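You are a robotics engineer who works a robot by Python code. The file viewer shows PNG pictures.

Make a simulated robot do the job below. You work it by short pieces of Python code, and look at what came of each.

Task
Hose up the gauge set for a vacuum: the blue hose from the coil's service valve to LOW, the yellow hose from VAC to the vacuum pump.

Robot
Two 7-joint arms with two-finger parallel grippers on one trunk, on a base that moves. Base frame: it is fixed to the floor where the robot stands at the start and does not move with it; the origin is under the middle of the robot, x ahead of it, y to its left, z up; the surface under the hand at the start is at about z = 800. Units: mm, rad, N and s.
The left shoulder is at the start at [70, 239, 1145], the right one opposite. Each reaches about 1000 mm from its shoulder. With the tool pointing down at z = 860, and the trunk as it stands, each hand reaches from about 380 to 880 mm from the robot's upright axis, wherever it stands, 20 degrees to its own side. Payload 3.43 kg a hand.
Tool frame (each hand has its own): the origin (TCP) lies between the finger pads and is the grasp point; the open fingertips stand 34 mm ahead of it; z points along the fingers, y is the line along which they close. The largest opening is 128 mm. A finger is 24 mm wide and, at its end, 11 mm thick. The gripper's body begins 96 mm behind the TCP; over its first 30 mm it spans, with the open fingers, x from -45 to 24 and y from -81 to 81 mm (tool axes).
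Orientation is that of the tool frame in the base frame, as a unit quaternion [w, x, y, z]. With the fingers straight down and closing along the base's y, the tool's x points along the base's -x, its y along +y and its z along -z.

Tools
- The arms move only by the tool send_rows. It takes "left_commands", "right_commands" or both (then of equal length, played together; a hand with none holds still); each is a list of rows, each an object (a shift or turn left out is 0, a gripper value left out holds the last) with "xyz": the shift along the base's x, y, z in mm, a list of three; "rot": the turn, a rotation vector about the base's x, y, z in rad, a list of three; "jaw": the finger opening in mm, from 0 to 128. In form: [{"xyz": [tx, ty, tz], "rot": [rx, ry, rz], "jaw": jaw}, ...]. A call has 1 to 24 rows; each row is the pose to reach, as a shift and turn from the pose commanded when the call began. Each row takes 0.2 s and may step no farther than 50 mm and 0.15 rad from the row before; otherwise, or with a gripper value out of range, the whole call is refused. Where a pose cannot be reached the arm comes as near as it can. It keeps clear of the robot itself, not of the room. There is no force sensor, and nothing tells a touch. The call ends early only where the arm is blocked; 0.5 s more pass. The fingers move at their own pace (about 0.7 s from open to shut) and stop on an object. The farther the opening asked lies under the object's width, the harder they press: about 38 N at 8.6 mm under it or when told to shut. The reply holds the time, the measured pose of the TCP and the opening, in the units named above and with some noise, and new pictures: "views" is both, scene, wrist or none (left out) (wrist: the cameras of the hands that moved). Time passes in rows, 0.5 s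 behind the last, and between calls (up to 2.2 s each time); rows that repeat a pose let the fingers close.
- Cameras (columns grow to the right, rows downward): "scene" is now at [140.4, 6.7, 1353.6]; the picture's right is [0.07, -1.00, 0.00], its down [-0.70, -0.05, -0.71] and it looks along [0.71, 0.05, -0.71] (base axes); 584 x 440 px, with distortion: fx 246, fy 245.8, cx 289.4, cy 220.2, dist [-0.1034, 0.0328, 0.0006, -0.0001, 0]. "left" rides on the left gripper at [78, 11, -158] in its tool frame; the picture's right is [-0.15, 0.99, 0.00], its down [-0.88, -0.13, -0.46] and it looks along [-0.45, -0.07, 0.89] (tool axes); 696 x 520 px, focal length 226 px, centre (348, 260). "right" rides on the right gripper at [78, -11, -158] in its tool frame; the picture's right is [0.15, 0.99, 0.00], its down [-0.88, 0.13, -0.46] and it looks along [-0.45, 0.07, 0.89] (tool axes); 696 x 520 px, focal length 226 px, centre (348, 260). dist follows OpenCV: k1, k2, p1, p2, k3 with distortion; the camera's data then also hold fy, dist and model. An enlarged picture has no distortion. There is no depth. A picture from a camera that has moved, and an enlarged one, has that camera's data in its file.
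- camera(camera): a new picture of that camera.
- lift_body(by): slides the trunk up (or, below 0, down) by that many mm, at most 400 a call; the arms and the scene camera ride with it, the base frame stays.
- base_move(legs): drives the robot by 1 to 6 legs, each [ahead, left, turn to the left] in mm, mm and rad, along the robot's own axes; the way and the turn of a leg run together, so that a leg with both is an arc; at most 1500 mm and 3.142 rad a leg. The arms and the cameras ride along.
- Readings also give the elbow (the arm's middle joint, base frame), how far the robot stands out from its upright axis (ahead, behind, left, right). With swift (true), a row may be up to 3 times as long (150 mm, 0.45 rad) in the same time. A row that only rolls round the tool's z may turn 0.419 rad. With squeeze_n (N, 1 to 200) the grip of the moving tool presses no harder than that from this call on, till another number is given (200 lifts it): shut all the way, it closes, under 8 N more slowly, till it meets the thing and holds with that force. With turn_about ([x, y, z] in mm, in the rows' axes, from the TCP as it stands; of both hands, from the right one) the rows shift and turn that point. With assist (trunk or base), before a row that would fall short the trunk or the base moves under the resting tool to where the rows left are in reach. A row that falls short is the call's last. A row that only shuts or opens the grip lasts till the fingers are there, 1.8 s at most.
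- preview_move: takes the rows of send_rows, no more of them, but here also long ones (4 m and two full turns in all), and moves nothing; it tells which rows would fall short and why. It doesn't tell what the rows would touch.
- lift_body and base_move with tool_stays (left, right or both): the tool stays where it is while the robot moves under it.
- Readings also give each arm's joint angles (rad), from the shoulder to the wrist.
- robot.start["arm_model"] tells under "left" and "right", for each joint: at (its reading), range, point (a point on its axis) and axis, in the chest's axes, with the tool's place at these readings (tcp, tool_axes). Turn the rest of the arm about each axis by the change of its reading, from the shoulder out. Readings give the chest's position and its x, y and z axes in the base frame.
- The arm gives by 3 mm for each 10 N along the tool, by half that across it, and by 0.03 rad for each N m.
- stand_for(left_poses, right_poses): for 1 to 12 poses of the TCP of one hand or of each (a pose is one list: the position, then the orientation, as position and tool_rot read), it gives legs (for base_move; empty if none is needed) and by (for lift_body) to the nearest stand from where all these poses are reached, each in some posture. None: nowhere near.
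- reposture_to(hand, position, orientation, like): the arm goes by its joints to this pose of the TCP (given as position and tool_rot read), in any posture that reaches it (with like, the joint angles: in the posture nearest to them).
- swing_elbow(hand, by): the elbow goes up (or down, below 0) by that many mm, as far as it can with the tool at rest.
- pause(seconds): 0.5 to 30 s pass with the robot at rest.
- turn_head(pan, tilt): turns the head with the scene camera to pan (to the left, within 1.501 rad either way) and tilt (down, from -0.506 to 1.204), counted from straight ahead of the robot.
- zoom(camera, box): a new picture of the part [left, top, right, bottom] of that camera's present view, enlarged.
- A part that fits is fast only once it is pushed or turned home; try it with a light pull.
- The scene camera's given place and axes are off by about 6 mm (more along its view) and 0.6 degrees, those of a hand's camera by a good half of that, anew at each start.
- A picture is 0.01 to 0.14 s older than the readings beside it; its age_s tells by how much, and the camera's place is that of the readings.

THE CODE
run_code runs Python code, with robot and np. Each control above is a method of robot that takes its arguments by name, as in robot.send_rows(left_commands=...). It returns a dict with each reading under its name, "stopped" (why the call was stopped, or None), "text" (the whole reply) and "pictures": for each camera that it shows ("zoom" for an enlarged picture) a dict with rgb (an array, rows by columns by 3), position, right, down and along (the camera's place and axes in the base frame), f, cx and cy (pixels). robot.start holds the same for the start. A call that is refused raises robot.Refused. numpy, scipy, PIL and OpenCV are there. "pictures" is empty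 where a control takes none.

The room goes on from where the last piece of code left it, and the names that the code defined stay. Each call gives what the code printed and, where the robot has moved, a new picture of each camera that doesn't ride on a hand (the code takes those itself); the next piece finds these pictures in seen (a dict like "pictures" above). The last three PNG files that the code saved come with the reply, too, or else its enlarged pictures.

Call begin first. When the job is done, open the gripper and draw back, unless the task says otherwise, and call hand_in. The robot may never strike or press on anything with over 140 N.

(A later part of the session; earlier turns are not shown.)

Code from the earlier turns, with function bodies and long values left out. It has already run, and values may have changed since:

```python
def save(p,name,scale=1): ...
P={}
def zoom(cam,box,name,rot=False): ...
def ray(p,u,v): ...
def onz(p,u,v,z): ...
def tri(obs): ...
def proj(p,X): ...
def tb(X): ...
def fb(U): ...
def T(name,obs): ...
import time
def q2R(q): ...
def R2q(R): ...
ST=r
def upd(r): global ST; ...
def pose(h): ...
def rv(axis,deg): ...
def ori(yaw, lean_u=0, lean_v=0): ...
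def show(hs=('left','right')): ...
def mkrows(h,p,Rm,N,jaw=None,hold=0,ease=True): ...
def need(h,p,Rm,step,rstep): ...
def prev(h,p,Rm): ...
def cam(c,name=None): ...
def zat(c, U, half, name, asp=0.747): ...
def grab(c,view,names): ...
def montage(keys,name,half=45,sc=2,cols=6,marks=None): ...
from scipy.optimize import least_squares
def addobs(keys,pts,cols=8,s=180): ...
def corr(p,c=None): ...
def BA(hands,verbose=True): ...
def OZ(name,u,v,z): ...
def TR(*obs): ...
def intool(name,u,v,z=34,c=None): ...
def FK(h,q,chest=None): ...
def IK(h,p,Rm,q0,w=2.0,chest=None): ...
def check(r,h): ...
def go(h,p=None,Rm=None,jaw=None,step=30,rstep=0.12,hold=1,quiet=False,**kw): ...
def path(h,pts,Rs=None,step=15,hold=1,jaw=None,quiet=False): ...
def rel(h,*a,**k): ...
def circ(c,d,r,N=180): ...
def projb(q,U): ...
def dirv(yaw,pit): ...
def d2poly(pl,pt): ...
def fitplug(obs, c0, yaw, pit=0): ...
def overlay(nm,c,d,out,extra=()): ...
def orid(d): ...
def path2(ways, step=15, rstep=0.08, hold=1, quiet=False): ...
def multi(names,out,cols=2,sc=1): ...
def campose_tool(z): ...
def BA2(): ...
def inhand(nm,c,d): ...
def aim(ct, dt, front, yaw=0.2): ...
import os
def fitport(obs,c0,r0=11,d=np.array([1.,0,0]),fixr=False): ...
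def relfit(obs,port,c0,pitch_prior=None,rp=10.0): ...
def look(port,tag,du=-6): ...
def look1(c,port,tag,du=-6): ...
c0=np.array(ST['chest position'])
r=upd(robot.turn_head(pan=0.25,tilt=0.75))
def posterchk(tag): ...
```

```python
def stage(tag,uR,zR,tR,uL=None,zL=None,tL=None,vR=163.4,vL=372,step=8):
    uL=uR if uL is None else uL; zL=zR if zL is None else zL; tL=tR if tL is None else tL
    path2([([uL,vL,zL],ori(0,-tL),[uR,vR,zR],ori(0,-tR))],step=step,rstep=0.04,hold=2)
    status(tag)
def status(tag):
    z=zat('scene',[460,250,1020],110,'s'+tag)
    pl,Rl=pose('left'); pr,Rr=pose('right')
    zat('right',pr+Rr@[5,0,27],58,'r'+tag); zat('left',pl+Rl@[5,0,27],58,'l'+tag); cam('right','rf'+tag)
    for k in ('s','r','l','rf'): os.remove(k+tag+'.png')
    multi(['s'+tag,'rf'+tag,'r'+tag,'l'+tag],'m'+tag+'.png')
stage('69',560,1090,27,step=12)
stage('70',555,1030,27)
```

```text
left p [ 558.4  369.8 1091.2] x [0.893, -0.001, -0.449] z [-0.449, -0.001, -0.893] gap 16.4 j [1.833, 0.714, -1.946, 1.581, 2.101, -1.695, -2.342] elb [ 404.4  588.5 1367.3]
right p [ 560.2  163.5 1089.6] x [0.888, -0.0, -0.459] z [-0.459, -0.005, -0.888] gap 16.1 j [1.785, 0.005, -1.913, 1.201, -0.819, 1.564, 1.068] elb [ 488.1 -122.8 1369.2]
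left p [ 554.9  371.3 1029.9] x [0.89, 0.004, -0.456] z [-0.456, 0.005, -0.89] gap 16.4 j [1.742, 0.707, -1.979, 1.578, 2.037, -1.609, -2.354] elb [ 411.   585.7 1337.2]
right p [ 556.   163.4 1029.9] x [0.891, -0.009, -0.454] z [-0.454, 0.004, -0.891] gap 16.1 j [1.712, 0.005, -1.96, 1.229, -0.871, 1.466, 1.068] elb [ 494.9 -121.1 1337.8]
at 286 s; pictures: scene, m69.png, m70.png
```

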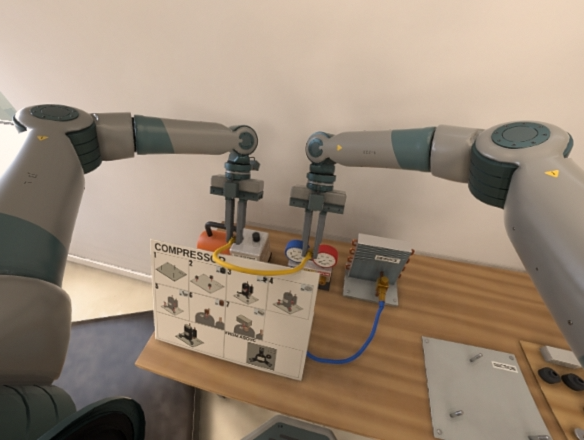

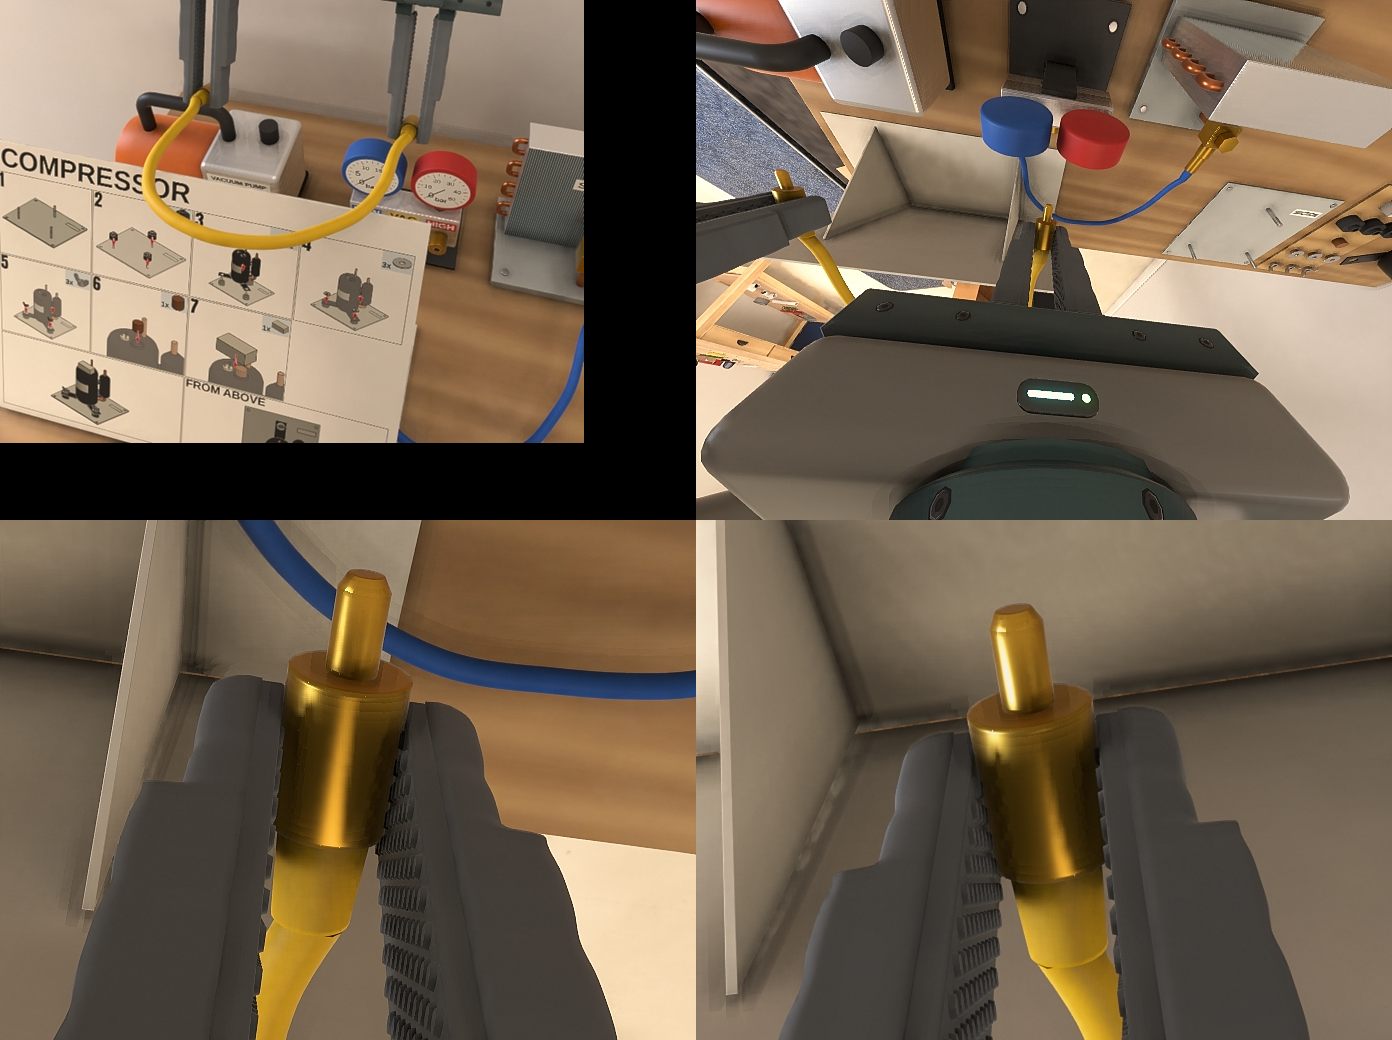

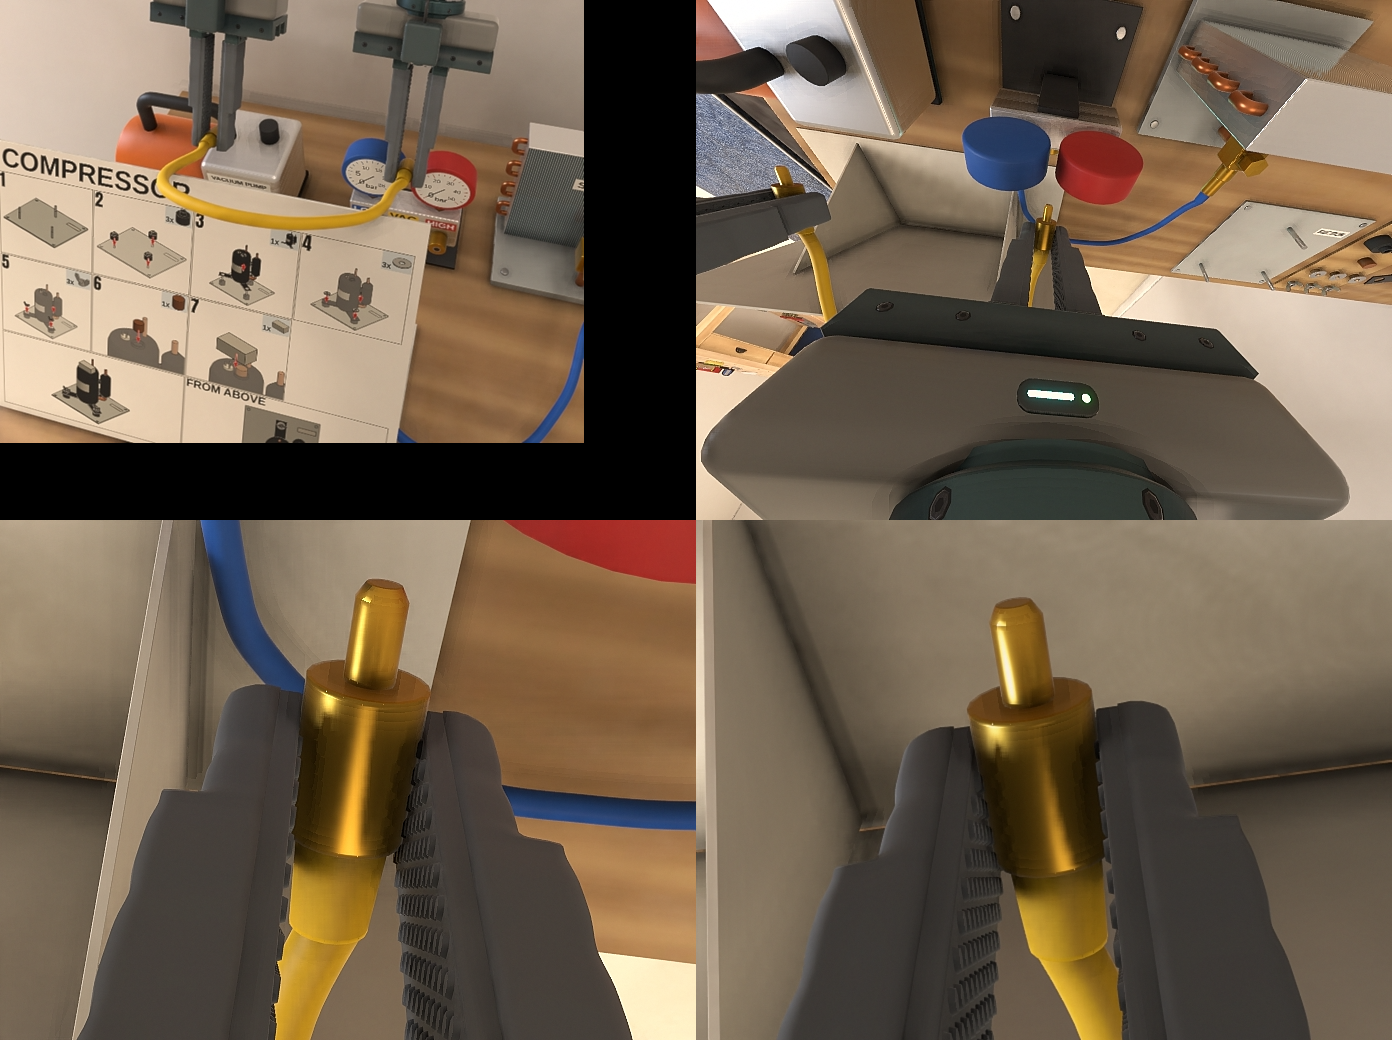

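```python
stage('71',541,982,25,step=6)
stage('72',528,947,18,step=5)
```

```text
left p [540.9 371.6 983.5] x [0.904, 0.001, -0.427] z [-0.427, -0.005, -0.904] gap 16.4 j [1.688, 0.733, -2.004, 1.639, 1.97, -1.504, -2.337] elb [ 408.2  594.1 1315.5]
right p [541.4 162.7 984. ] x [0.905, 0.004, -0.426] z [-0.426, 0.002, -0.905] gap 16.1 j [1.667, 0.014, -1.995, 1.304, -0.935, 1.367, 1.101] elb [ 496.5 -124.  1317.4]
left p [527.8 372.7 944.7] x [0.951, -0.001, -0.309] z [-0.309, 0.004, -0.951] gap 16.4 j [1.662, 0.775, -2.035, 1.772, 1.815, -1.354, -2.239] elb [ 393.6  609.2 1308.6]
right p [527.4 163.4 945.1] x [0.953, -0.0, -0.304] z [-0.304, -0.003, -0.953] gap 16.1 j [1.677, 0.014, -2.065, 1.443, -1.063, 1.187, 1.222] elb [ 495.2 -123.7 1324.3]
at 291 s; pictures: scene, m71.png, m72.png
```

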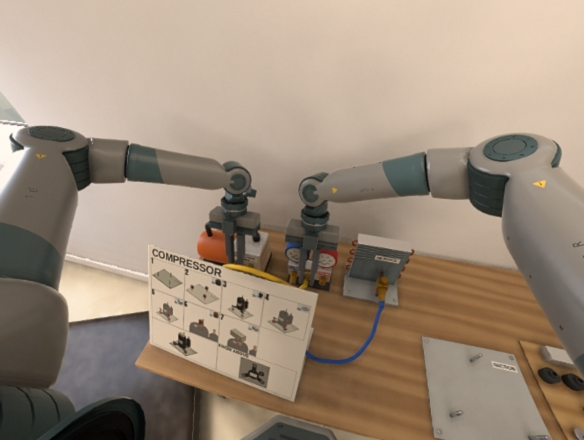

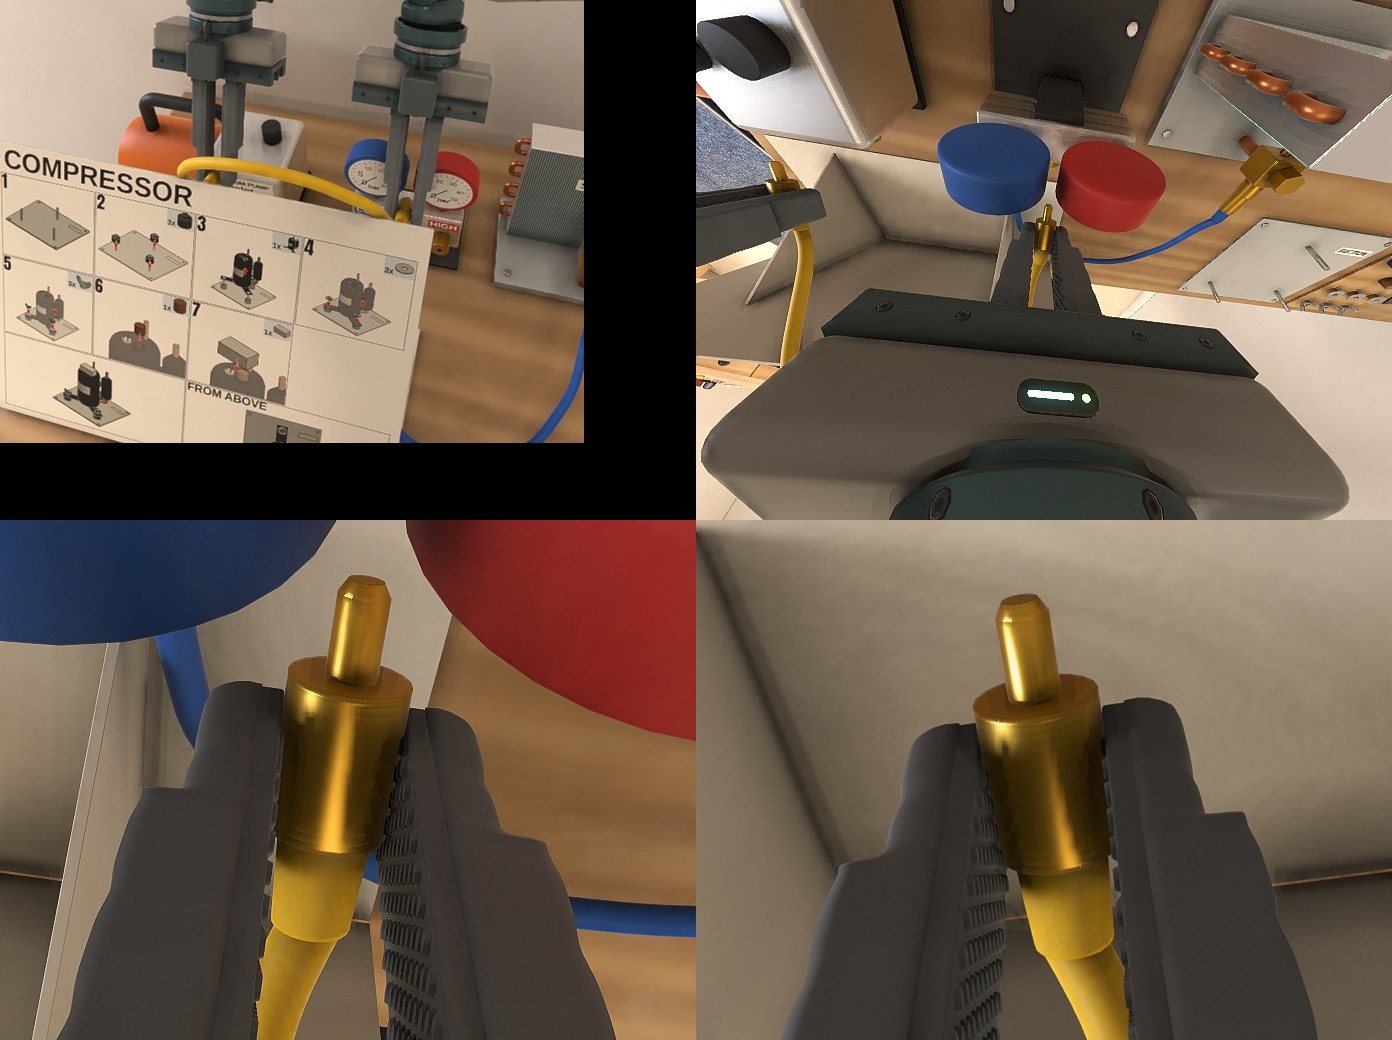

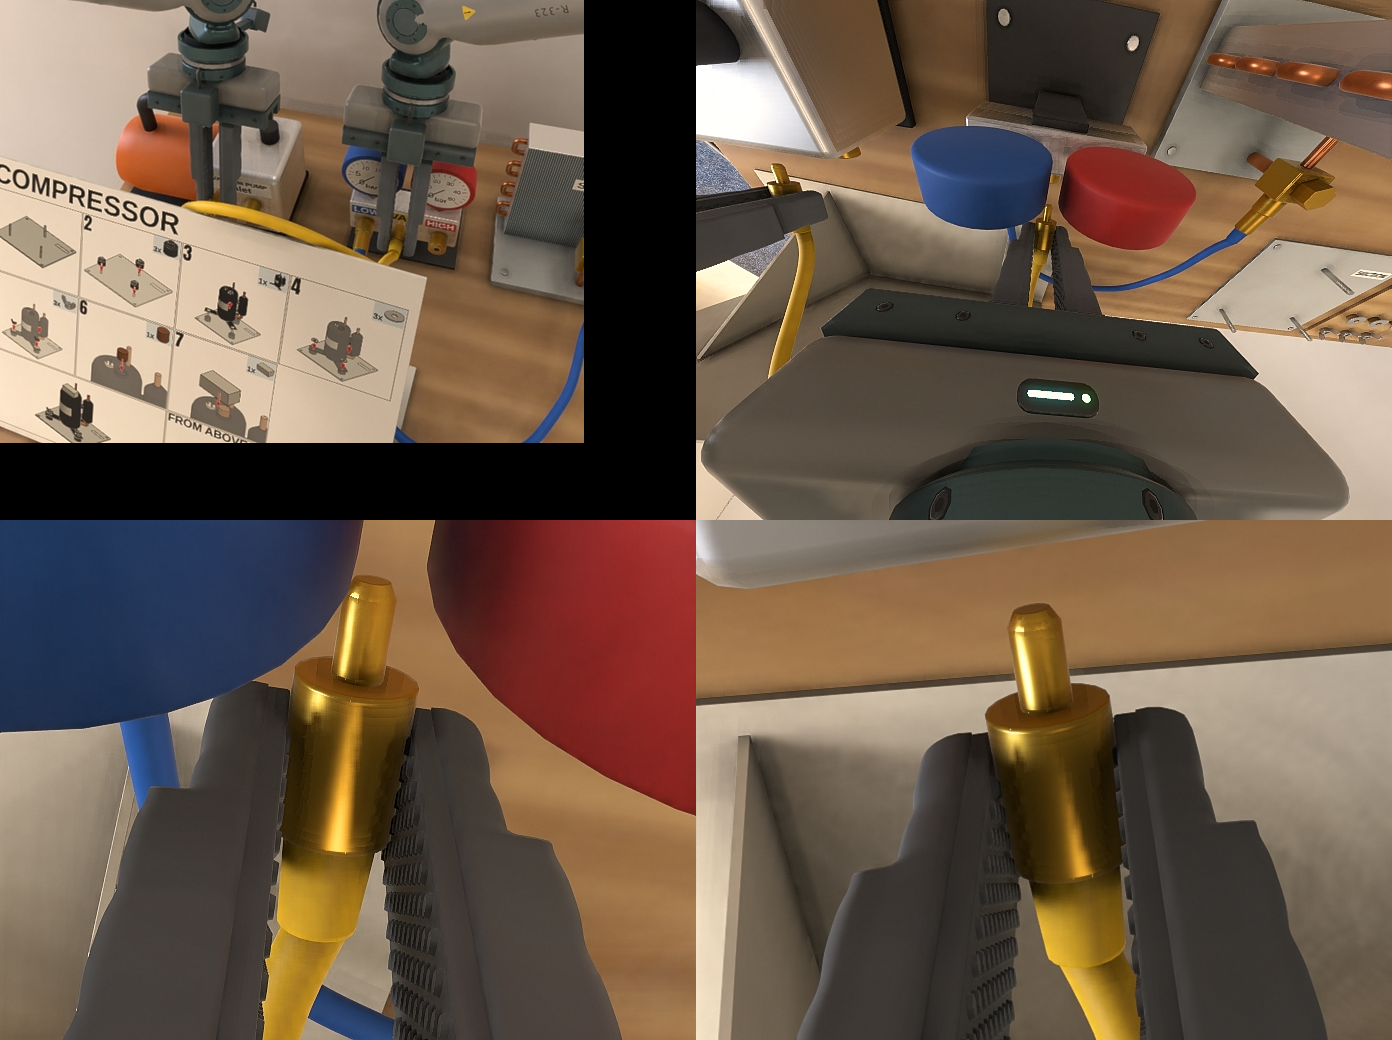

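```python
upd(robot.pause(seconds=2))
P['s73']=cam('scene'); save(P['s73'],'s73.png',2)
cam('left','l73'); cam('right','r73'); multi(['l73','r73'],'m1.png'); os.remove('l73.png'); os.remove('r73.png')
print(OZ('s69',433,222,1063),OZ('s72',427,277,1063))
for nm,pts in (('s68',[]),): pass
print('before',[tb(onz(P['s67'],u/2,v/2,z)) for u,v,z in [(556,612,803),(303,523,803),(594,411,1063),(286,335,1063),(597,498,803)]])
```

```text
[ 452.5  123.7 1063. ] [ 401.4  120.  1063. ]
before [array([301.6, 123.3, 803. ]), array([289.3, 545.4, 803. ]), array([ 454.4,  126.8, 1063. ]), array([ 441.2,  546.1, 1063. ]), array([490.2, 127.5, 803. ])]
at 293 s; pictures: scene, s73.png, m1.png
```

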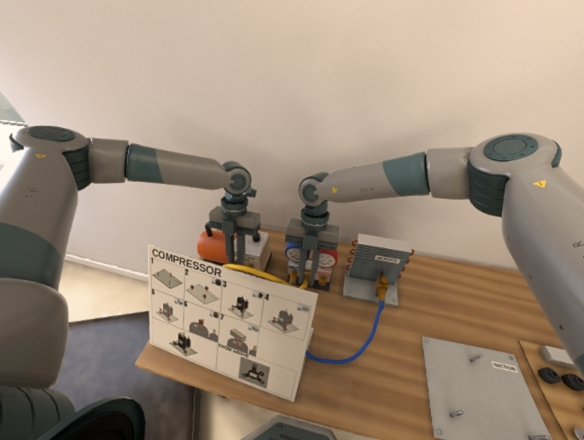

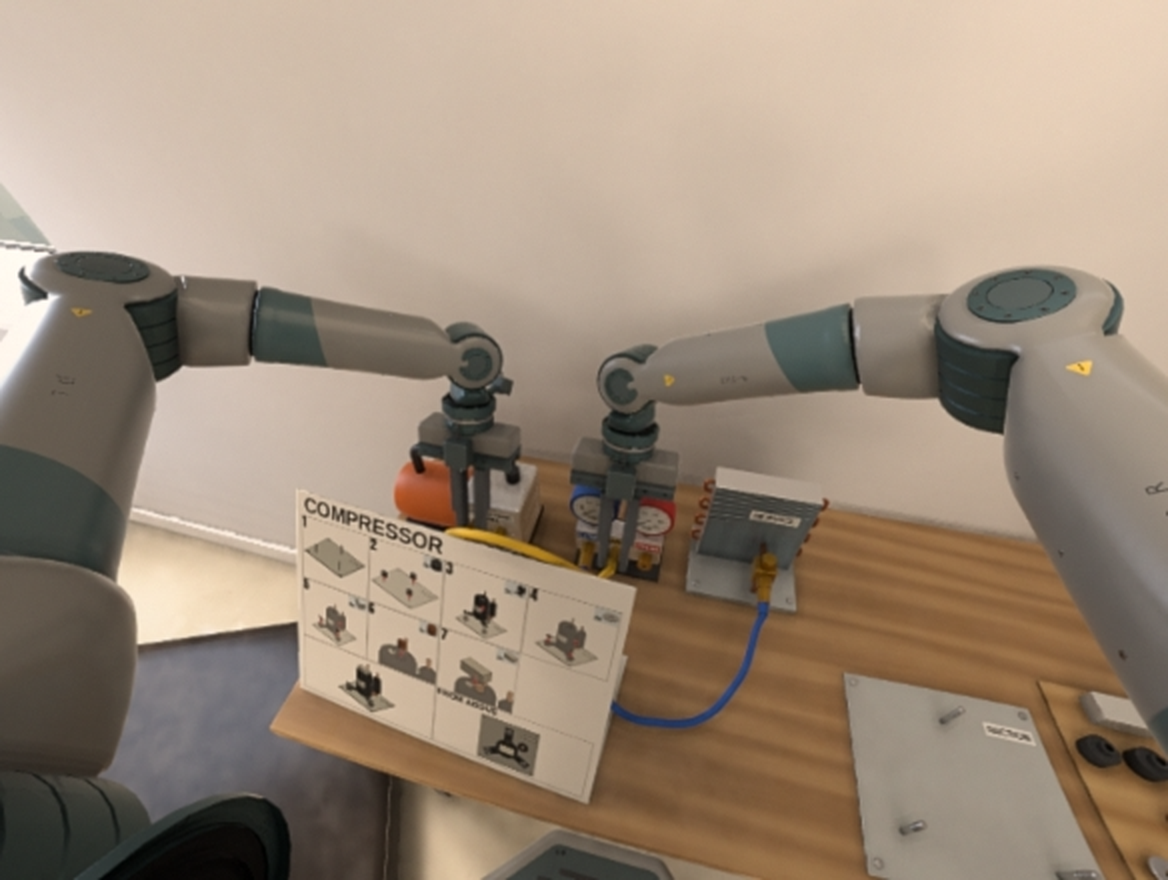

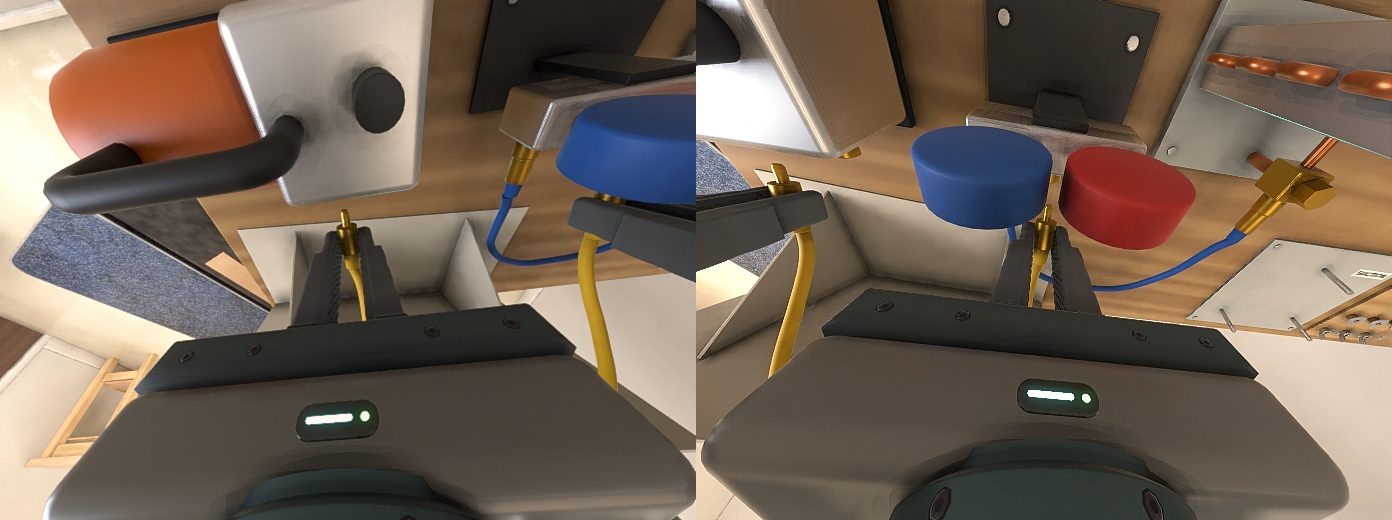

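```python
print('now',[tb(onz(P['s73'],u/2,v/2,z)) for u,v,z in [(589,801,803),(301,690,803),(636,589,1063),(296,489,1063),(627,657,803)]])
print('base back left',OZ('l73',237,229,803),'right',OZ('l73',529,207,803),'rib',OZ('l73',465,217,803),OZ('l73',296,229,803))
print('before, left cam', OZ('l68',262,135,803),OZ('l68',465,98,803))
print('rib apex',TR(('r48z',82,444),('l33',197,341)),TR(('r48z',82,444),('r51f',213,231)), 'rib foot',TR(('r48z',512,236),('l33',243,238)))
```

```text
now [array([253.7, 129.2, 803. ]), array([274.7, 547. , 803. ]), array([ 399.6,  120.2, 1063. ]), array([ 426.8,  540.7, 1063. ]), array([440.4, 118. , 803. ])]
base back left [475.  537.7 803. ] right [442.  121.1 803. ] rib [439.8 208.7 803. ] [460.5 454.3 803. ]
before, left cam [486.5 544.4 803. ] [489.2 128.5 803. ]
rib apex (array([ 440.2,  188. , 1007.2]), array([8.4, 8.4])) (array([ 417.5,  216.7, 1002.5]), array([2.3, 2.3])) rib foot (array([479.4, 217.9, 794. ]), array([0.7, 0.7]))
at 293 s; pictures: none, as the robot has not moved
```

```python
NS=19
def rod(A,dA,Bp,dB,init,obst,L=470.,w=215.):
    # A,Bp boot ends (mm), dA,dB directions in which the hose leaves; forces in units of EI/m^2
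    l=L/NS/1000; A=np.array(A)/1000; Bp=np.array(Bp)/1000
    ini=np.array(init,float)/1000; ini=np.vstack([A,ini,Bp]); s=np.r_[0,np.cumsum(np.linalg.norm(np.diff(ini,axis=0),axis=1))]
    X0=np.array([np.interp(np.linspace(0,s[-1],NS+1),s,ini[:,k]) for k in range(3)]).T[1:-1]
    KC=2e5
    def full(x): return np.vstack([A-l*np.array(dA),A,x.reshape(-1,3),Bp,Bp-l*np.array(dB)])
    fr=np.linspace(0,1,6)[:-1]
    def samples(X): Y=X[1:-1]; return (Y[:-1,None]+(Y[1:]-Y[:-1])[:,None]*fr[None,:,None]).reshape(-1,3)
    def res(x):
        X=full(x); b=(X[:-2]-2*X[1:-1]+X[2:])/l**1.5
        st=(np.linalg.norm(np.diff(X[1:-1],axis=0),axis=1)-l)*3000
        gr=np.sqrt(2*w*l*(X[2:-2,2]-0.3))
        S=samples(X)*1000; pen=np.concatenate([np.maximum(0,5-o(S))/1000*np.sqrt(KC) for o in obst])
        return np.r_[b.ravel(),st,gr,pen]
    x=least_squares(res,X0.ravel(),x_scale=0.01,max_nfev=250).x; X=full(x); S=samples(X)*1000; Fs=[]
    for o in obst:
        pn=np.maximum(0,5-o(S))/1000*KC; g=np.array([(o(S+e*.05)-o(S-e*.05))/.1 for e in np.eye(3)]).T
        Fs.append(-(pn[:,None]*g).sum(0))
    return X[1:-1]*1000,Fs
def poster(du,dv,deg):
    c=np.array([395,340,0.]); Rz=rv([0,0,1],deg)
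    def loc(S): return (S-c-[du,dv,0])@Rz+c
    def box(Q,h): q=np.abs(Q)-h; return np.linalg.norm(np.maximum(q,0),axis=1)+np.minimum(q.max(1),0)
    e1=np.array([150,0,260.]);Lb=np.linalg.norm(e1);e1/=Lb;e3=np.array([e1[2],0,-e1[0]])
    def board(S):
        Q=loc(S)-[375,340,933]; return box(np.c_[Q@e1,Q[:,1],Q@e3+2],np.array([Lb/2,213,2]))
    def rib(v0):
        nn=np.array([200,0,60.]);nn/=np.linalg.norm(nn)
        def f(S):
            Q=loc(S); a=(Q-[479,0,803])@nn; b=np.abs(Q[:,1]-v0)-2; cc=-(Q-[375,0,933])@e3
            q=np.c_[a,b,cc]; return np.linalg.norm(np.maximum(q,0),axis=1)+np.minimum(q.max(1),0)
        return f
    return [board,rib(217),rib(465),lambda S:S[:,2]-803]
def boot(u,v,z,tl):
    Rm=ori(0,-tl); return np.array([u,v,z])+Rm@[-24,0,25],-Rm[:,0]
t0=time.time()
for nm,(u,z,tl),pp in (('70',(555,1030,27),(0,0,0)),('71',(541,983,25),(-2,0,0)),('72',(527,945,18),(-30,-5,-4.7))):
    a,da=boot(u,163,z,tl); b,db=boot(u,372,z,tl)
    X,Fs=rod(a,da,b,db,[[470,160,1050],[420,200,1110],[410,270,1125],[420,335,1110],[470,375,1050]],poster(*pp)); print(nm,'apex',X[NS//2],'F',sum(Fs[:3]))
mx=np.array([-1.,0,0])
for pp in ((0,0,0),(-30,-5,-4.7),(-45,0,0)):
    X,Fs=rod([513,163.4,870],mx,[506.6,349,870],mx,[[460,163,930],[440,200,1000],[435,256,1015],[440,310,1000],[460,349,930]],poster(*pp)); print('arch',pp,X[NS//2],sum(Fs[:3]))
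for pp in ((0,0,0),(-30,-5,-4.7),(-25,-20,-4),(-20,-35,-2),(-10,-42,0),(-25,-20,-10)):
    X,Fs=rod([513,163.4,870],mx,[506.6,349,870],mx,[[480,215,870],[420,240,865],[350,290,850],[370,370,850],[440,365,865]],poster(*pp)); 
    X2,F2=rod([513,207.6,870],mx,[513,-56,870],mx,[[460,175,865],[380,140,850],[345,70,850],[380,-20,850],[460,-56,865]],poster(*pp))
    print('bay',pp,X[NS//2],'yellow',Fs[:3],'blue',sum(F2[:3]),'net',sum(Fs[:3])+sum(F2[:3]))
print(time.time()-t0)
```

```text
70 apex [ 356.6  255.1 1084.8] F [ 703.6    0.  -405.9]
71 apex [ 377.3  255.2 1095.1] F [-838.2    0.   483.6]
72 apex [ 331.6  260.1 1005.8] F [ 968.6  -79.6 -560.7]
arch (0, 0, 0) [318.  234.9 863.4] [-10.2  21.1   5.9]
arch (-30, -5, -4.7) [342.6 284.7 808.1] [-117.7 -276.3  -28.4]
arch (-45, 0, 0) [334.6 286.9 878.2] [-223.6 -188.   -67.1]
bay (0, 0, 0) [353.8 300.8 808.1] yellow [array([-0., -0., -0.]), array([ -10.8, -720.6,   -3.2]), array([-0., -0., -0.])] blue [0. 0. 0.] net [ -10.8 -720.6   -3.2]
bay (-30, -5, -4.7) [342.6 284.7 808.1] yellow [array([-0., -0., -0.]), array([-117.7, -276.3,  -28.4]), array([-0., -0., -0.])] blue [0. 0. 0.] net [-117.7 -276.3  -28.4]
bay (-25, -20, -4) [338.5 275.  808.3] yellow [array([-0., -0., -0.]), array([-167.2, -221.8,  -45.4]), array([-0., -0., -0.])] blue [-31.2  27.4  -9.9] net [-198.3 -194.5  -55.3]
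bay (-20, -35, -2) [335.9 265.  808.3] yellow [array([-0., -0., -0.]), array([ -27.9, -227.5,   -6. ]), array([-0., -0., -0.])] blue [-116.1  155.8  -36.4] net [-144.   -71.7  -42.4]
bay (-10, -42, 0) [335.4 262.9 808.3] yellow [array([-0., -0., -0.]), array([  -0.8, -280. ,   -0.2]), array([-0., -0., -0.])] blue [-248.9  239.   -74.7] net [-249.7  -41.   -74.9]
bay (-25, -20, -10) [337.  266.6 808. ] yellow [array([-0., -0., -0.]), array([-101.5, -152.6,  -22. ]), array([-0., -0., -0.])] blue [-22.3  21.7  -7.7] net [-123.8 -130.9  -29.7]
4.668788194656372
at 293 s; pictures: none, as the robot has not moved
```

```python
def poster(du,dv,deg,side=0):
    c=np.array([395,340,0.]); Rz=rv([0,0,1],deg)
    def loc(S): return (S-c-[du,dv,0])@Rz+c
    e1=np.array([150,0,260.]);e1/=np.linalg.norm(e1);e3=np.array([e1[2],0,-e1[0]])
    def inter(q): return np.linalg.norm(np.maximum(q,0),axis=1)+np.minimum(q.max(1),0)
    def board(S):
        Q=loc(S)-[452,340,1062]; return inter(np.c_[Q@e3,Q@e1,np.abs(Q[:,1])-213])
    def rib(v0,sd):
        nn=np.array([200,0,60.]);nn/=np.linalg.norm(nn)
        def f(S):
            Q=loc(S); a=(Q-[479,0,803])@nn; dv_=Q[:,1]-v0
            b=np.abs(dv_)-2 if sd==0 else sd*dv_-2
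            if sd==9: b=np.abs(dv_)-12
            return inter(np.c_[a,b])
        return f
    return [board,rib(217,side),rib(465,0),lambda S:S[:,2]-803]
def arch(a,b,ap):
    s=np.linspace(0,np.pi,15)[1:-1]; m=(np.array(a)+b)/2
    return [m+(np.array(a)-m)*np.cos(x)+(np.array(ap)-m)*np.sin(x)**0.6 for x in s]
for nm,(u,z,tl),pp,ap in (('70',(555,1030,27),(0,0,0),[380,267,1130]),('71',(541,983,25),(-2,0,0),[420,267,1130]),('72',(527,945,18),(-30,-5,-4.7),[420,267,1100])):
    a,da=boot(u,163,z,tl); b,db=boot(u,372,z,tl)
    X,Fs=rod(a,da,b,db,arch(a,b,ap),poster(*pp)); print(nm,'apex',X[NS//2],'F',sum(Fs[:3]))
a=np.array([513,163.4,870]);b=np.array([506.6,349,870])
for pp in ((0,0,0),(-30,-5,-4.7),(-45,0,0)):
    X,Fs=rod(a,mx,b,mx,arch(a,b,[460,256,1050]),poster(*pp,side=9)); print('arch',pp,X[NS//2],sum(Fs[:3]))
def bay(pp):
    X,Fs=rod(a,mx,b,mx,[[480,215,870],[420,240,865],[350,290,850],[370,370,850],[440,365,865]],poster(*pp,side=1)); 
    X2,F2=rod([513,207.6,870],mx,[513,-56,870],mx,[[460,175,865],[380,140,850],[345,70,850],[380,-20,850],[460,-56,865]],poster(*pp,side=-1))
    cs=np.array([[296,127,0],[490,127,0],[296,553,0],[490,553,0.]]); c=np.array([395,340,0.]); mv=(cs-c)@rv([0,0,1],pp[2]).T+c+[pp[0],pp[1],0]-cs
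    print('bay',pp,'yellow',sum(Fs[:3]),'blue',sum(F2[:3]),'net',sum(Fs[:3])+sum(F2[:3]),'corner moves',np.linalg.norm(mv,axis=1))
for pp in ((-30,-5,-4.7),(-25,-20,-4),(-30,-25,-2),(-35,-25,0),(-20,-35,-2),(-25,-20,-10),(-30,-20,-15)): bay(pp)
```

```text
70 apex [ 376.5  258.9 1122.4] F [ -99.5  -14.8 -129.5]
71 apex [ 431.9  255.1 1129.1] F [-243.3    0.   -98.7]
72 apex [ 417.7  248.4 1079.5] F [-174.9   14.4   -8.4]
arch (0, 0, 0) [ 425.3  243.9 1004.7] [-239.5    1.8   69.9]
arch (-30, -5, -4.7) [383.  244.7 987.3] [-160.7   12.7  -48.4]
arch (-45, 0, 0) [378.  251.6 982. ] [-158.3   -5.9  -47.5]
bay (-30, -5, -4.7) yellow [-117.7 -276.3  -28.4] blue [0. 0. 0.] net [-117.7 -276.3  -28.4] corner moves [47.3 49.3 12.4 18.6]
bay (-25, -20, -4) yellow [-167.2 -221.8  -45.4] blue [-31.2  27.4  -9.9] net [-198.3 -194.5  -55.3] corner moves [41.6 47.8 16.8 29.1]
bay (-30, -25, -2) yellow [-142.  -213.8  -40.3] blue [-3.5 57.3 -1.6] net [-145.5 -156.5  -42. ] corner moves [43.1 46.9 31.2 36.3]
bay (-35, -25, 0) yellow [-144.8 -219.5  -43.4] blue [-1.7 34.4 -0.5] net [-146.5 -185.1  -44. ] corner moves [43. 43. 43. 43.]
bay (-20, -35, -2) yellow [ -27.9 -227.5   -6. ] blue [-116.1  155.8  -36.4] net [-144.   -71.7  -42.4] corner moves [41.7 47.1 34.1 40.5]
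bay (-25, -20, -10) yellow [-101.5 -152.6  -22. ] blue [-22.3  21.7  -7.7] net [-123.8 -130.9  -29.7] corner moves [60.5 71.6 14.8 41.1]
bay (-30, -20, -15) yellow [-60.4 -94.5 -10.2] blue [0. 0. 0.] net [-60.4 -94.5 -10.2] corner moves [82.8 95.9 28.5 56.3]
at 293 s; pictures: none, as the robot has not moved
```

```python
for (u,z,tl) in ((524,930,15),(521,915,10),(517,900,4),(514,895,0)):
    a_,da=boot(u,163,z,tl); b_,db=boot(u-3,372,z,tl)
    X,Fs=rod(a_,da,b_,db,arch(a_,b_,[430,260,z+150]),poster(-30,-5,-4.7,side=9)); print(z,'apex',X[NS//2],'F',sum(Fs[:3]))
for pp in ((-20,0,-3),(-25,0,-6),(-40,-5,-6),(-60,0,0),(-80,0,0),(-25,30,-4),(-25,-30,-4)):
    X,Fs=rod(a,mx,b,mx,arch(a,b,[460,256,1050]),poster(*pp,side=9)); print('arch',pp,X[NS//2],sum(Fs[:3]))
stage('74',524,928,14,step=4)
```

```text
930 apex [ 410.8  241.2 1045.8] F [-215.7   17.7  124.8]
915 apex [ 386.8  234.3 1005.5] F [-278.1   24.6  143.7]
900 apex [385.3 248.5 998.2] F [-233.    15.4   52.9]
895 apex [384.1 253.6 992.8] F [-225.4   15.    15.8]
arch (-20, 0, -3) [397.4 245.4 995. ] [-193.2    5.2   -9.5]
arch (-25, 0, -6) [386.5 244.6 990.2] [-160.4   10.9  -48.2]
arch (-40, -5, -6) [372.9 244.  977.5] [-157.4   13.2  -47.4]
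arch (-60, 0, 0) [366.3 251.6 969.1] [-154.7   -8.6  -46.4]
arch (-80, 0, 0) [351.8 251.6 948.1] [-151.7  -12.4  -45.5]
arch (-25, 30, -4) [393.3 240.2 994.8] [-156.6    3.4  -46.9]
arch (-25, -30, -4) [378.8 254.1 971.1] [-306.1   -2.6   51.8]
left p [523.8 372.5 928.7] x [0.971, -0.004, -0.238] z [-0.238, -0.003, -0.971] gap 16.4 j [1.642, 0.805, -2.04, 1.834, 1.719, -1.279, -2.183] elb [ 389.9  620.7 1298.6]
right p [523.6 164.9 927.5] x [0.972, -0.001, -0.236] z [-0.236, 0.005, -0.972] gap 16.1 j [1.681, 0.01, -2.101, 1.503, -1.143, 1.1, 1.295] elb [ 497.8 -124.9 1321.4]
at 295 s; pictures: scene, m74.png
```

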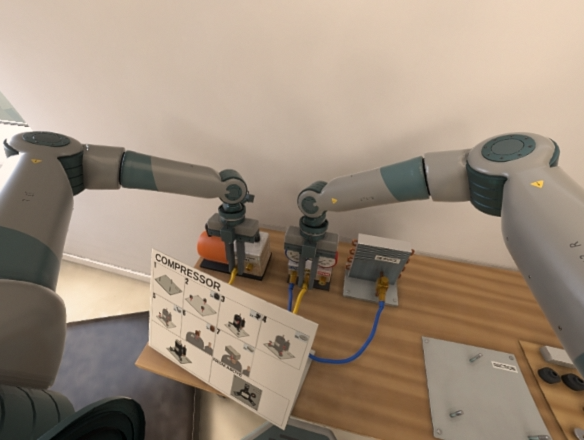

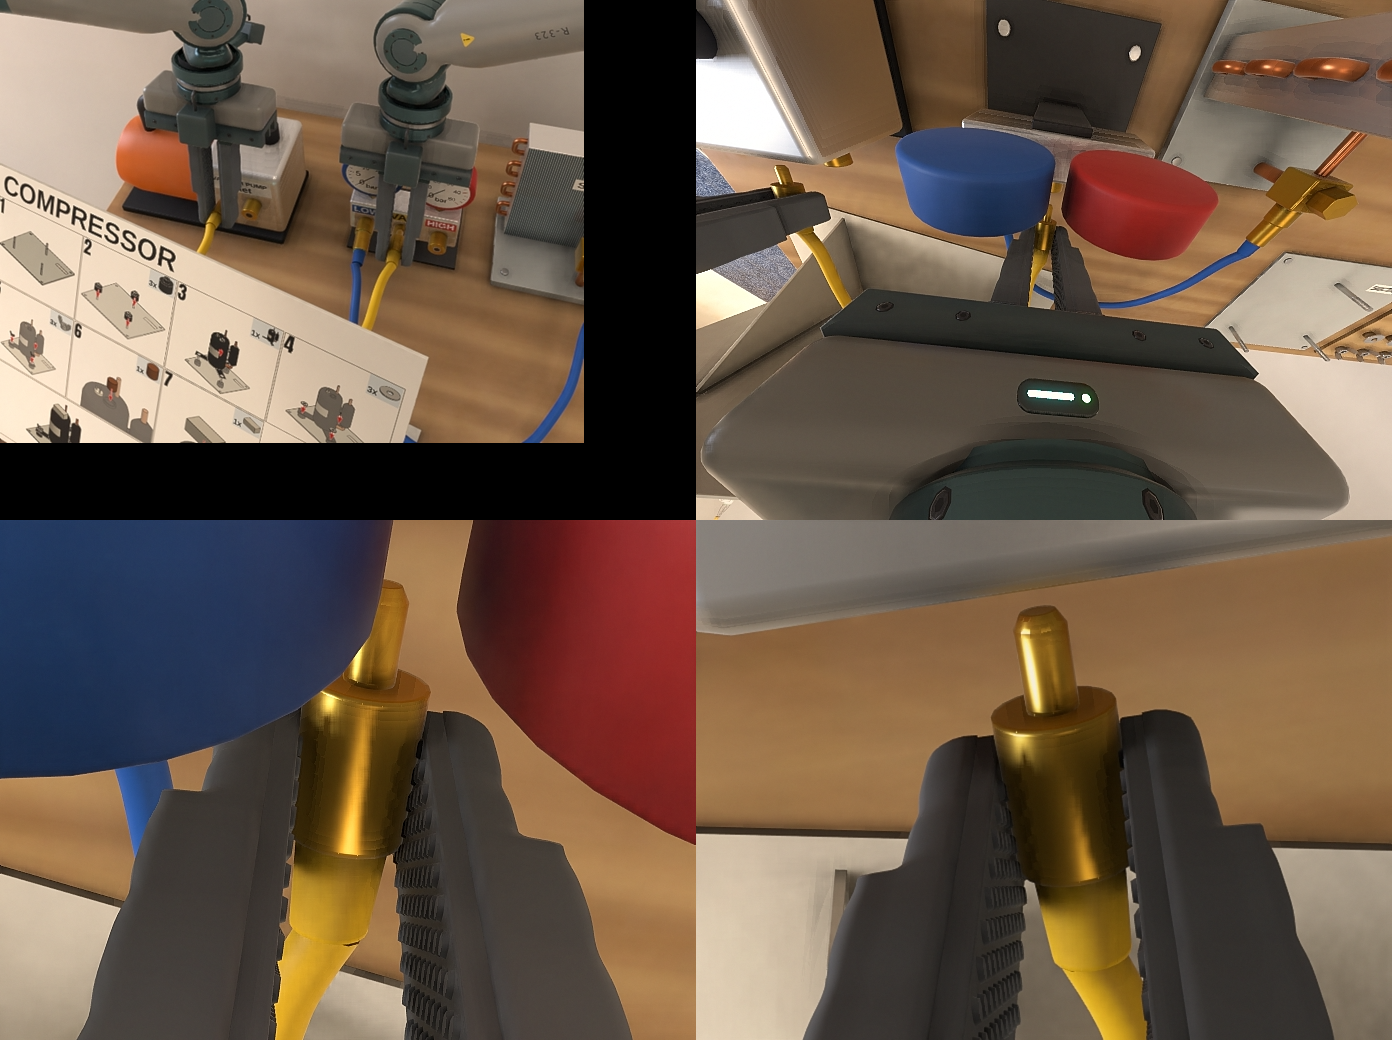

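```python
upd(robot.pause(seconds=2))
P['s75']=cam('scene'); save(P['s75'],'s75.png',2)
cam('left','l75'); cam('right','r75'); multi(['l75','r75'],'m1.png'); os.remove('l75.png'); os.remove('r75.png')
print(OZ('s74',429,357,1063))
```

```text
[ 339.7  108.8 1063. ]
at 297 s; pictures: scene, s75.png, m1.png
```

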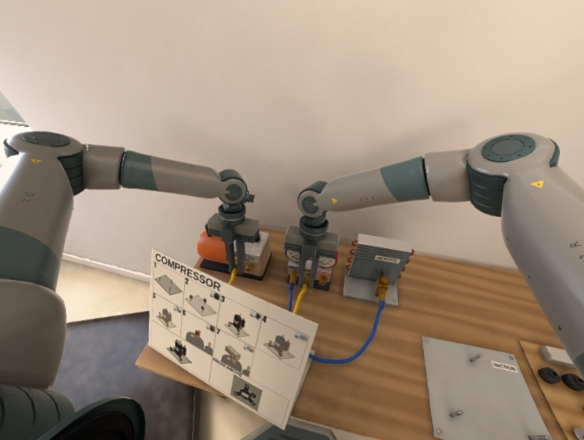

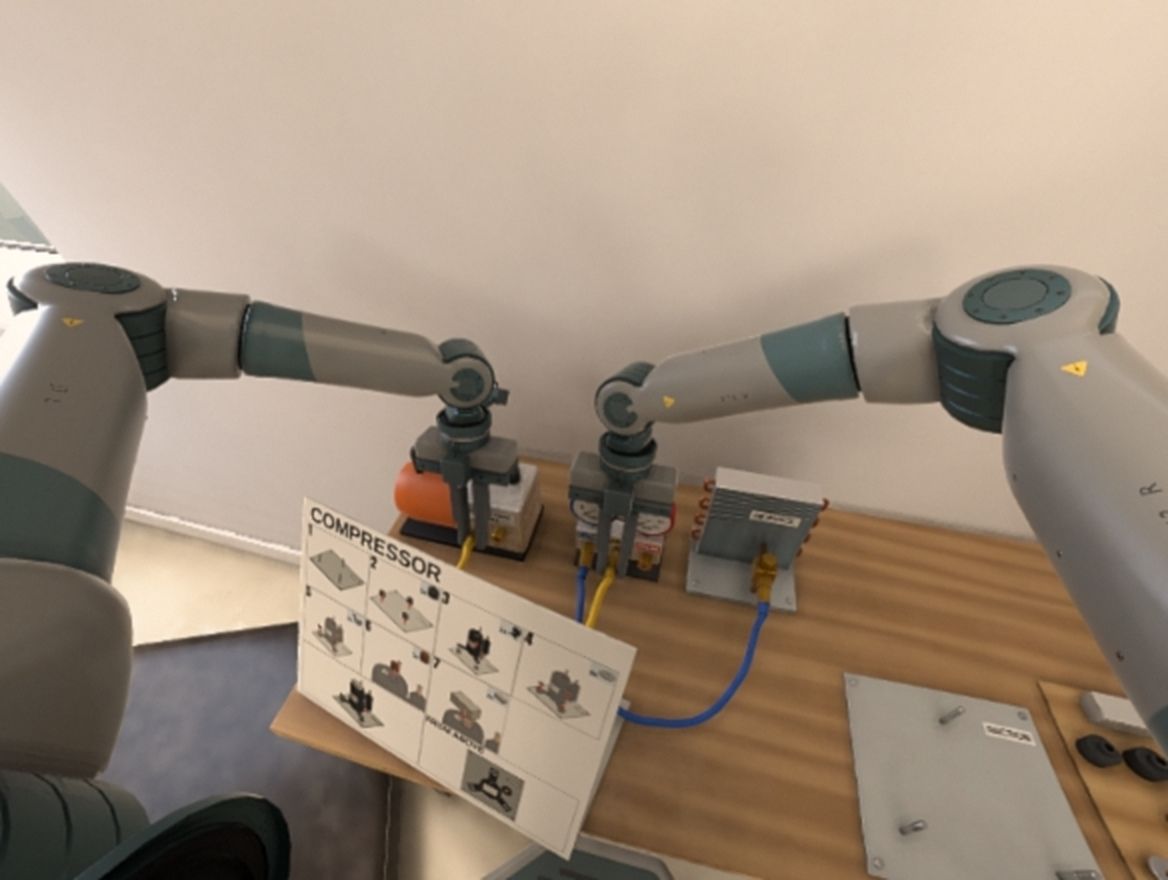

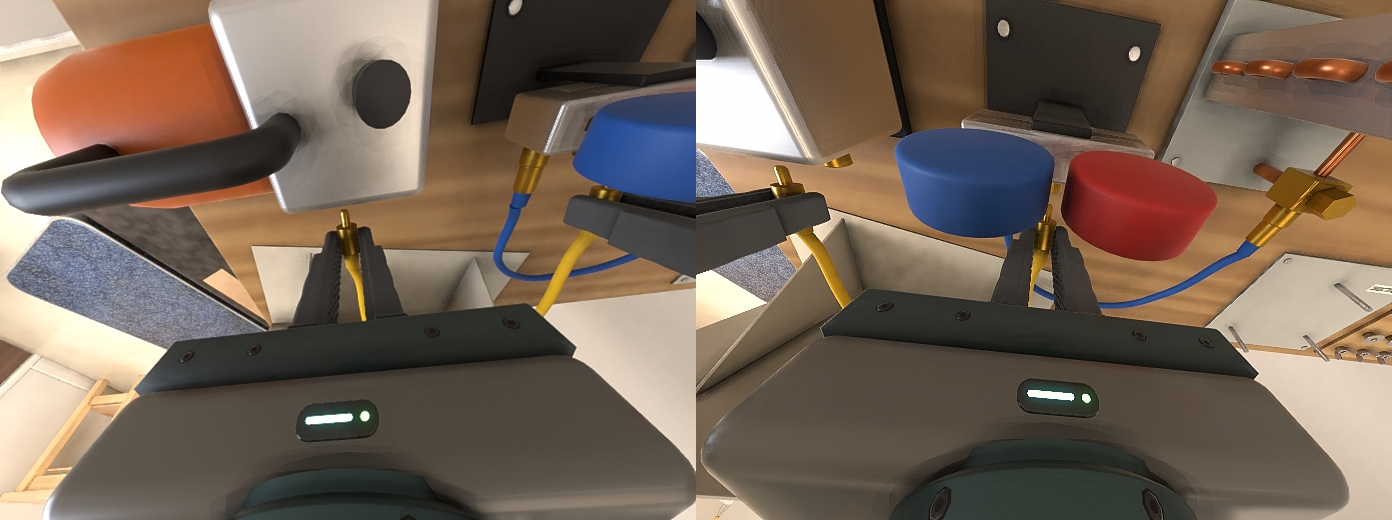

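```python
def fitposter(new,old):
    new=np.array(new)[:,:2]; old=np.array(old)[:,:2]; c=np.array([395,340.])
    f=lambda x:((old-c)@rv([0,0,1],x[2])[:2,:2].T+c+x[:2]-new).ravel()
    s=least_squares(f,[0,0,0.]); print('poster du,dv,deg',s.x,'resid',np.abs(s.fun).max()); return s.x
PO={'fr':[301.6,123.3,803],'fl':[289.3,545.4,803],'tr':[454.4,126.8,1063],'tl':[441.2,546.1,1063]}
new=[tb(onz(P['s75'],u/2,v/2,z)) for u,v,z in [(568,859,803),(298,689,803),(637,649,1063),(304,497,1063)]]; print(new)
pp=fitposter(new,list(PO.values()))
print(OZ('l75',250,245,803),OZ('l75',521,253,803),OZ('l75',476,258,803))
a_,da=boot(524,164,928,14); b_,db=boot(524,372,928,14)
X,Fs=rod(a_,da,b_,db,arch(a_,b_,[380,260,1030]),poster(*pp,side=9)); print('now',X[NS//2],Fs[:3]); print(X[::2])
X,Fs=rod(a_,da,b_,db,arch(a_,b_,[330,260,930]),[lambda S:S[:,2]-803]); print('free',X[::2])
X,Fs=rod(a,mx,b,mx,arch(a,b,[420,256,1020]),poster(*pp,side=9)); print('arch final',X[NS//2],Fs[:3])
bay(tuple(pp))
```

```text
[array([192.4, 139. , 803. ]), array([274.4, 552.1, 803. ]), array([ 338.8,  109. , 1063. ]), array([ 418.1,  522.8, 1063. ])]
poster du,dv,deg [-65.3  -9.9 -12.7] resid 2.498101275599197
[464.7 515.6 803. ] [380.7 118.6 803. ] [382.3 186.4 803. ]
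now [317.4 270.1 926.3] [array([-0., -0., -0.]), array([-104.9,  -47.4,  -27.6]), array([-0., -0., -0.])]
[[494.7 164.  909.5]
 [446.4 168.5 919.1]
 [399.7 183.  925.8]
 [358.2 209.5 928.9]
 [326.5 247.2 927.9]
 [315.1 294.6 924.4]
 [332.5 340.1 920.8]
 [372.5 368.2 918.6]
 [421.1 376.5 917.1]
 [470.3 373.8 913.4]]
free [[494.7 164.  909.5]
 [445.4 164.6 912.4]
 [396.8 172.3 907.4]
 [353.3 193.8 899.3]
 [323.2 231.9 892.5]
 [316.4 280.4 890.9]
 [335.9 325.1 895.5]
 [374.  355.  903.5]
 [420.8 368.9 910.6]
 [470.1 372.1 912.3]]
arch final [339.  265.4 808. ] [array([-0., -0., -0.]), array([ -32.3, -112.2,   -2. ]), array([-0., -0., -0.])]
bay (np.float64(-65.27642517085431), np.float64(-9.936321954019155), np.float64(-12.724998822879057)) yellow [-16.8 -74.5   0. ] blue [0. 0. 0.] net [-16.8 -74.5   0. ] corner moves [111.1 117.4  17.3  41.6]
at 297 s; pictures: none, as the robot has not moved
```

```python
path2([([526,397,932],ori(0,-12),[526,192,932],ori(0,-12)),([522,395,928],ori(0,0),[526,192,928],ori(0,0))],step=4,rstep=0.03,hold=2)
status('76')
cam('left','l76f')
```

```text
left p [521.8 393.8 927.9] x [1.0, 0.002, -0.003] z [-0.003, 0.005, -1.0] gap 16.4 j [1.679, 0.916, -2.084, 2.021, 1.435, -1.164, -2.021] elb [ 355.6  651.6 1307.8]
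right p [526.2 189.2 928.3] x [1.0, 0.002, -0.007] z [-0.007, -0.003, -1.0] gap 16.0 j [1.78, -0.086, -2.192, 1.62, -1.342, 0.939, 1.559] elb [ 487.5  -86.1 1360.6]
at 300 s; pictures: scene, m76.png, l76f.png
```

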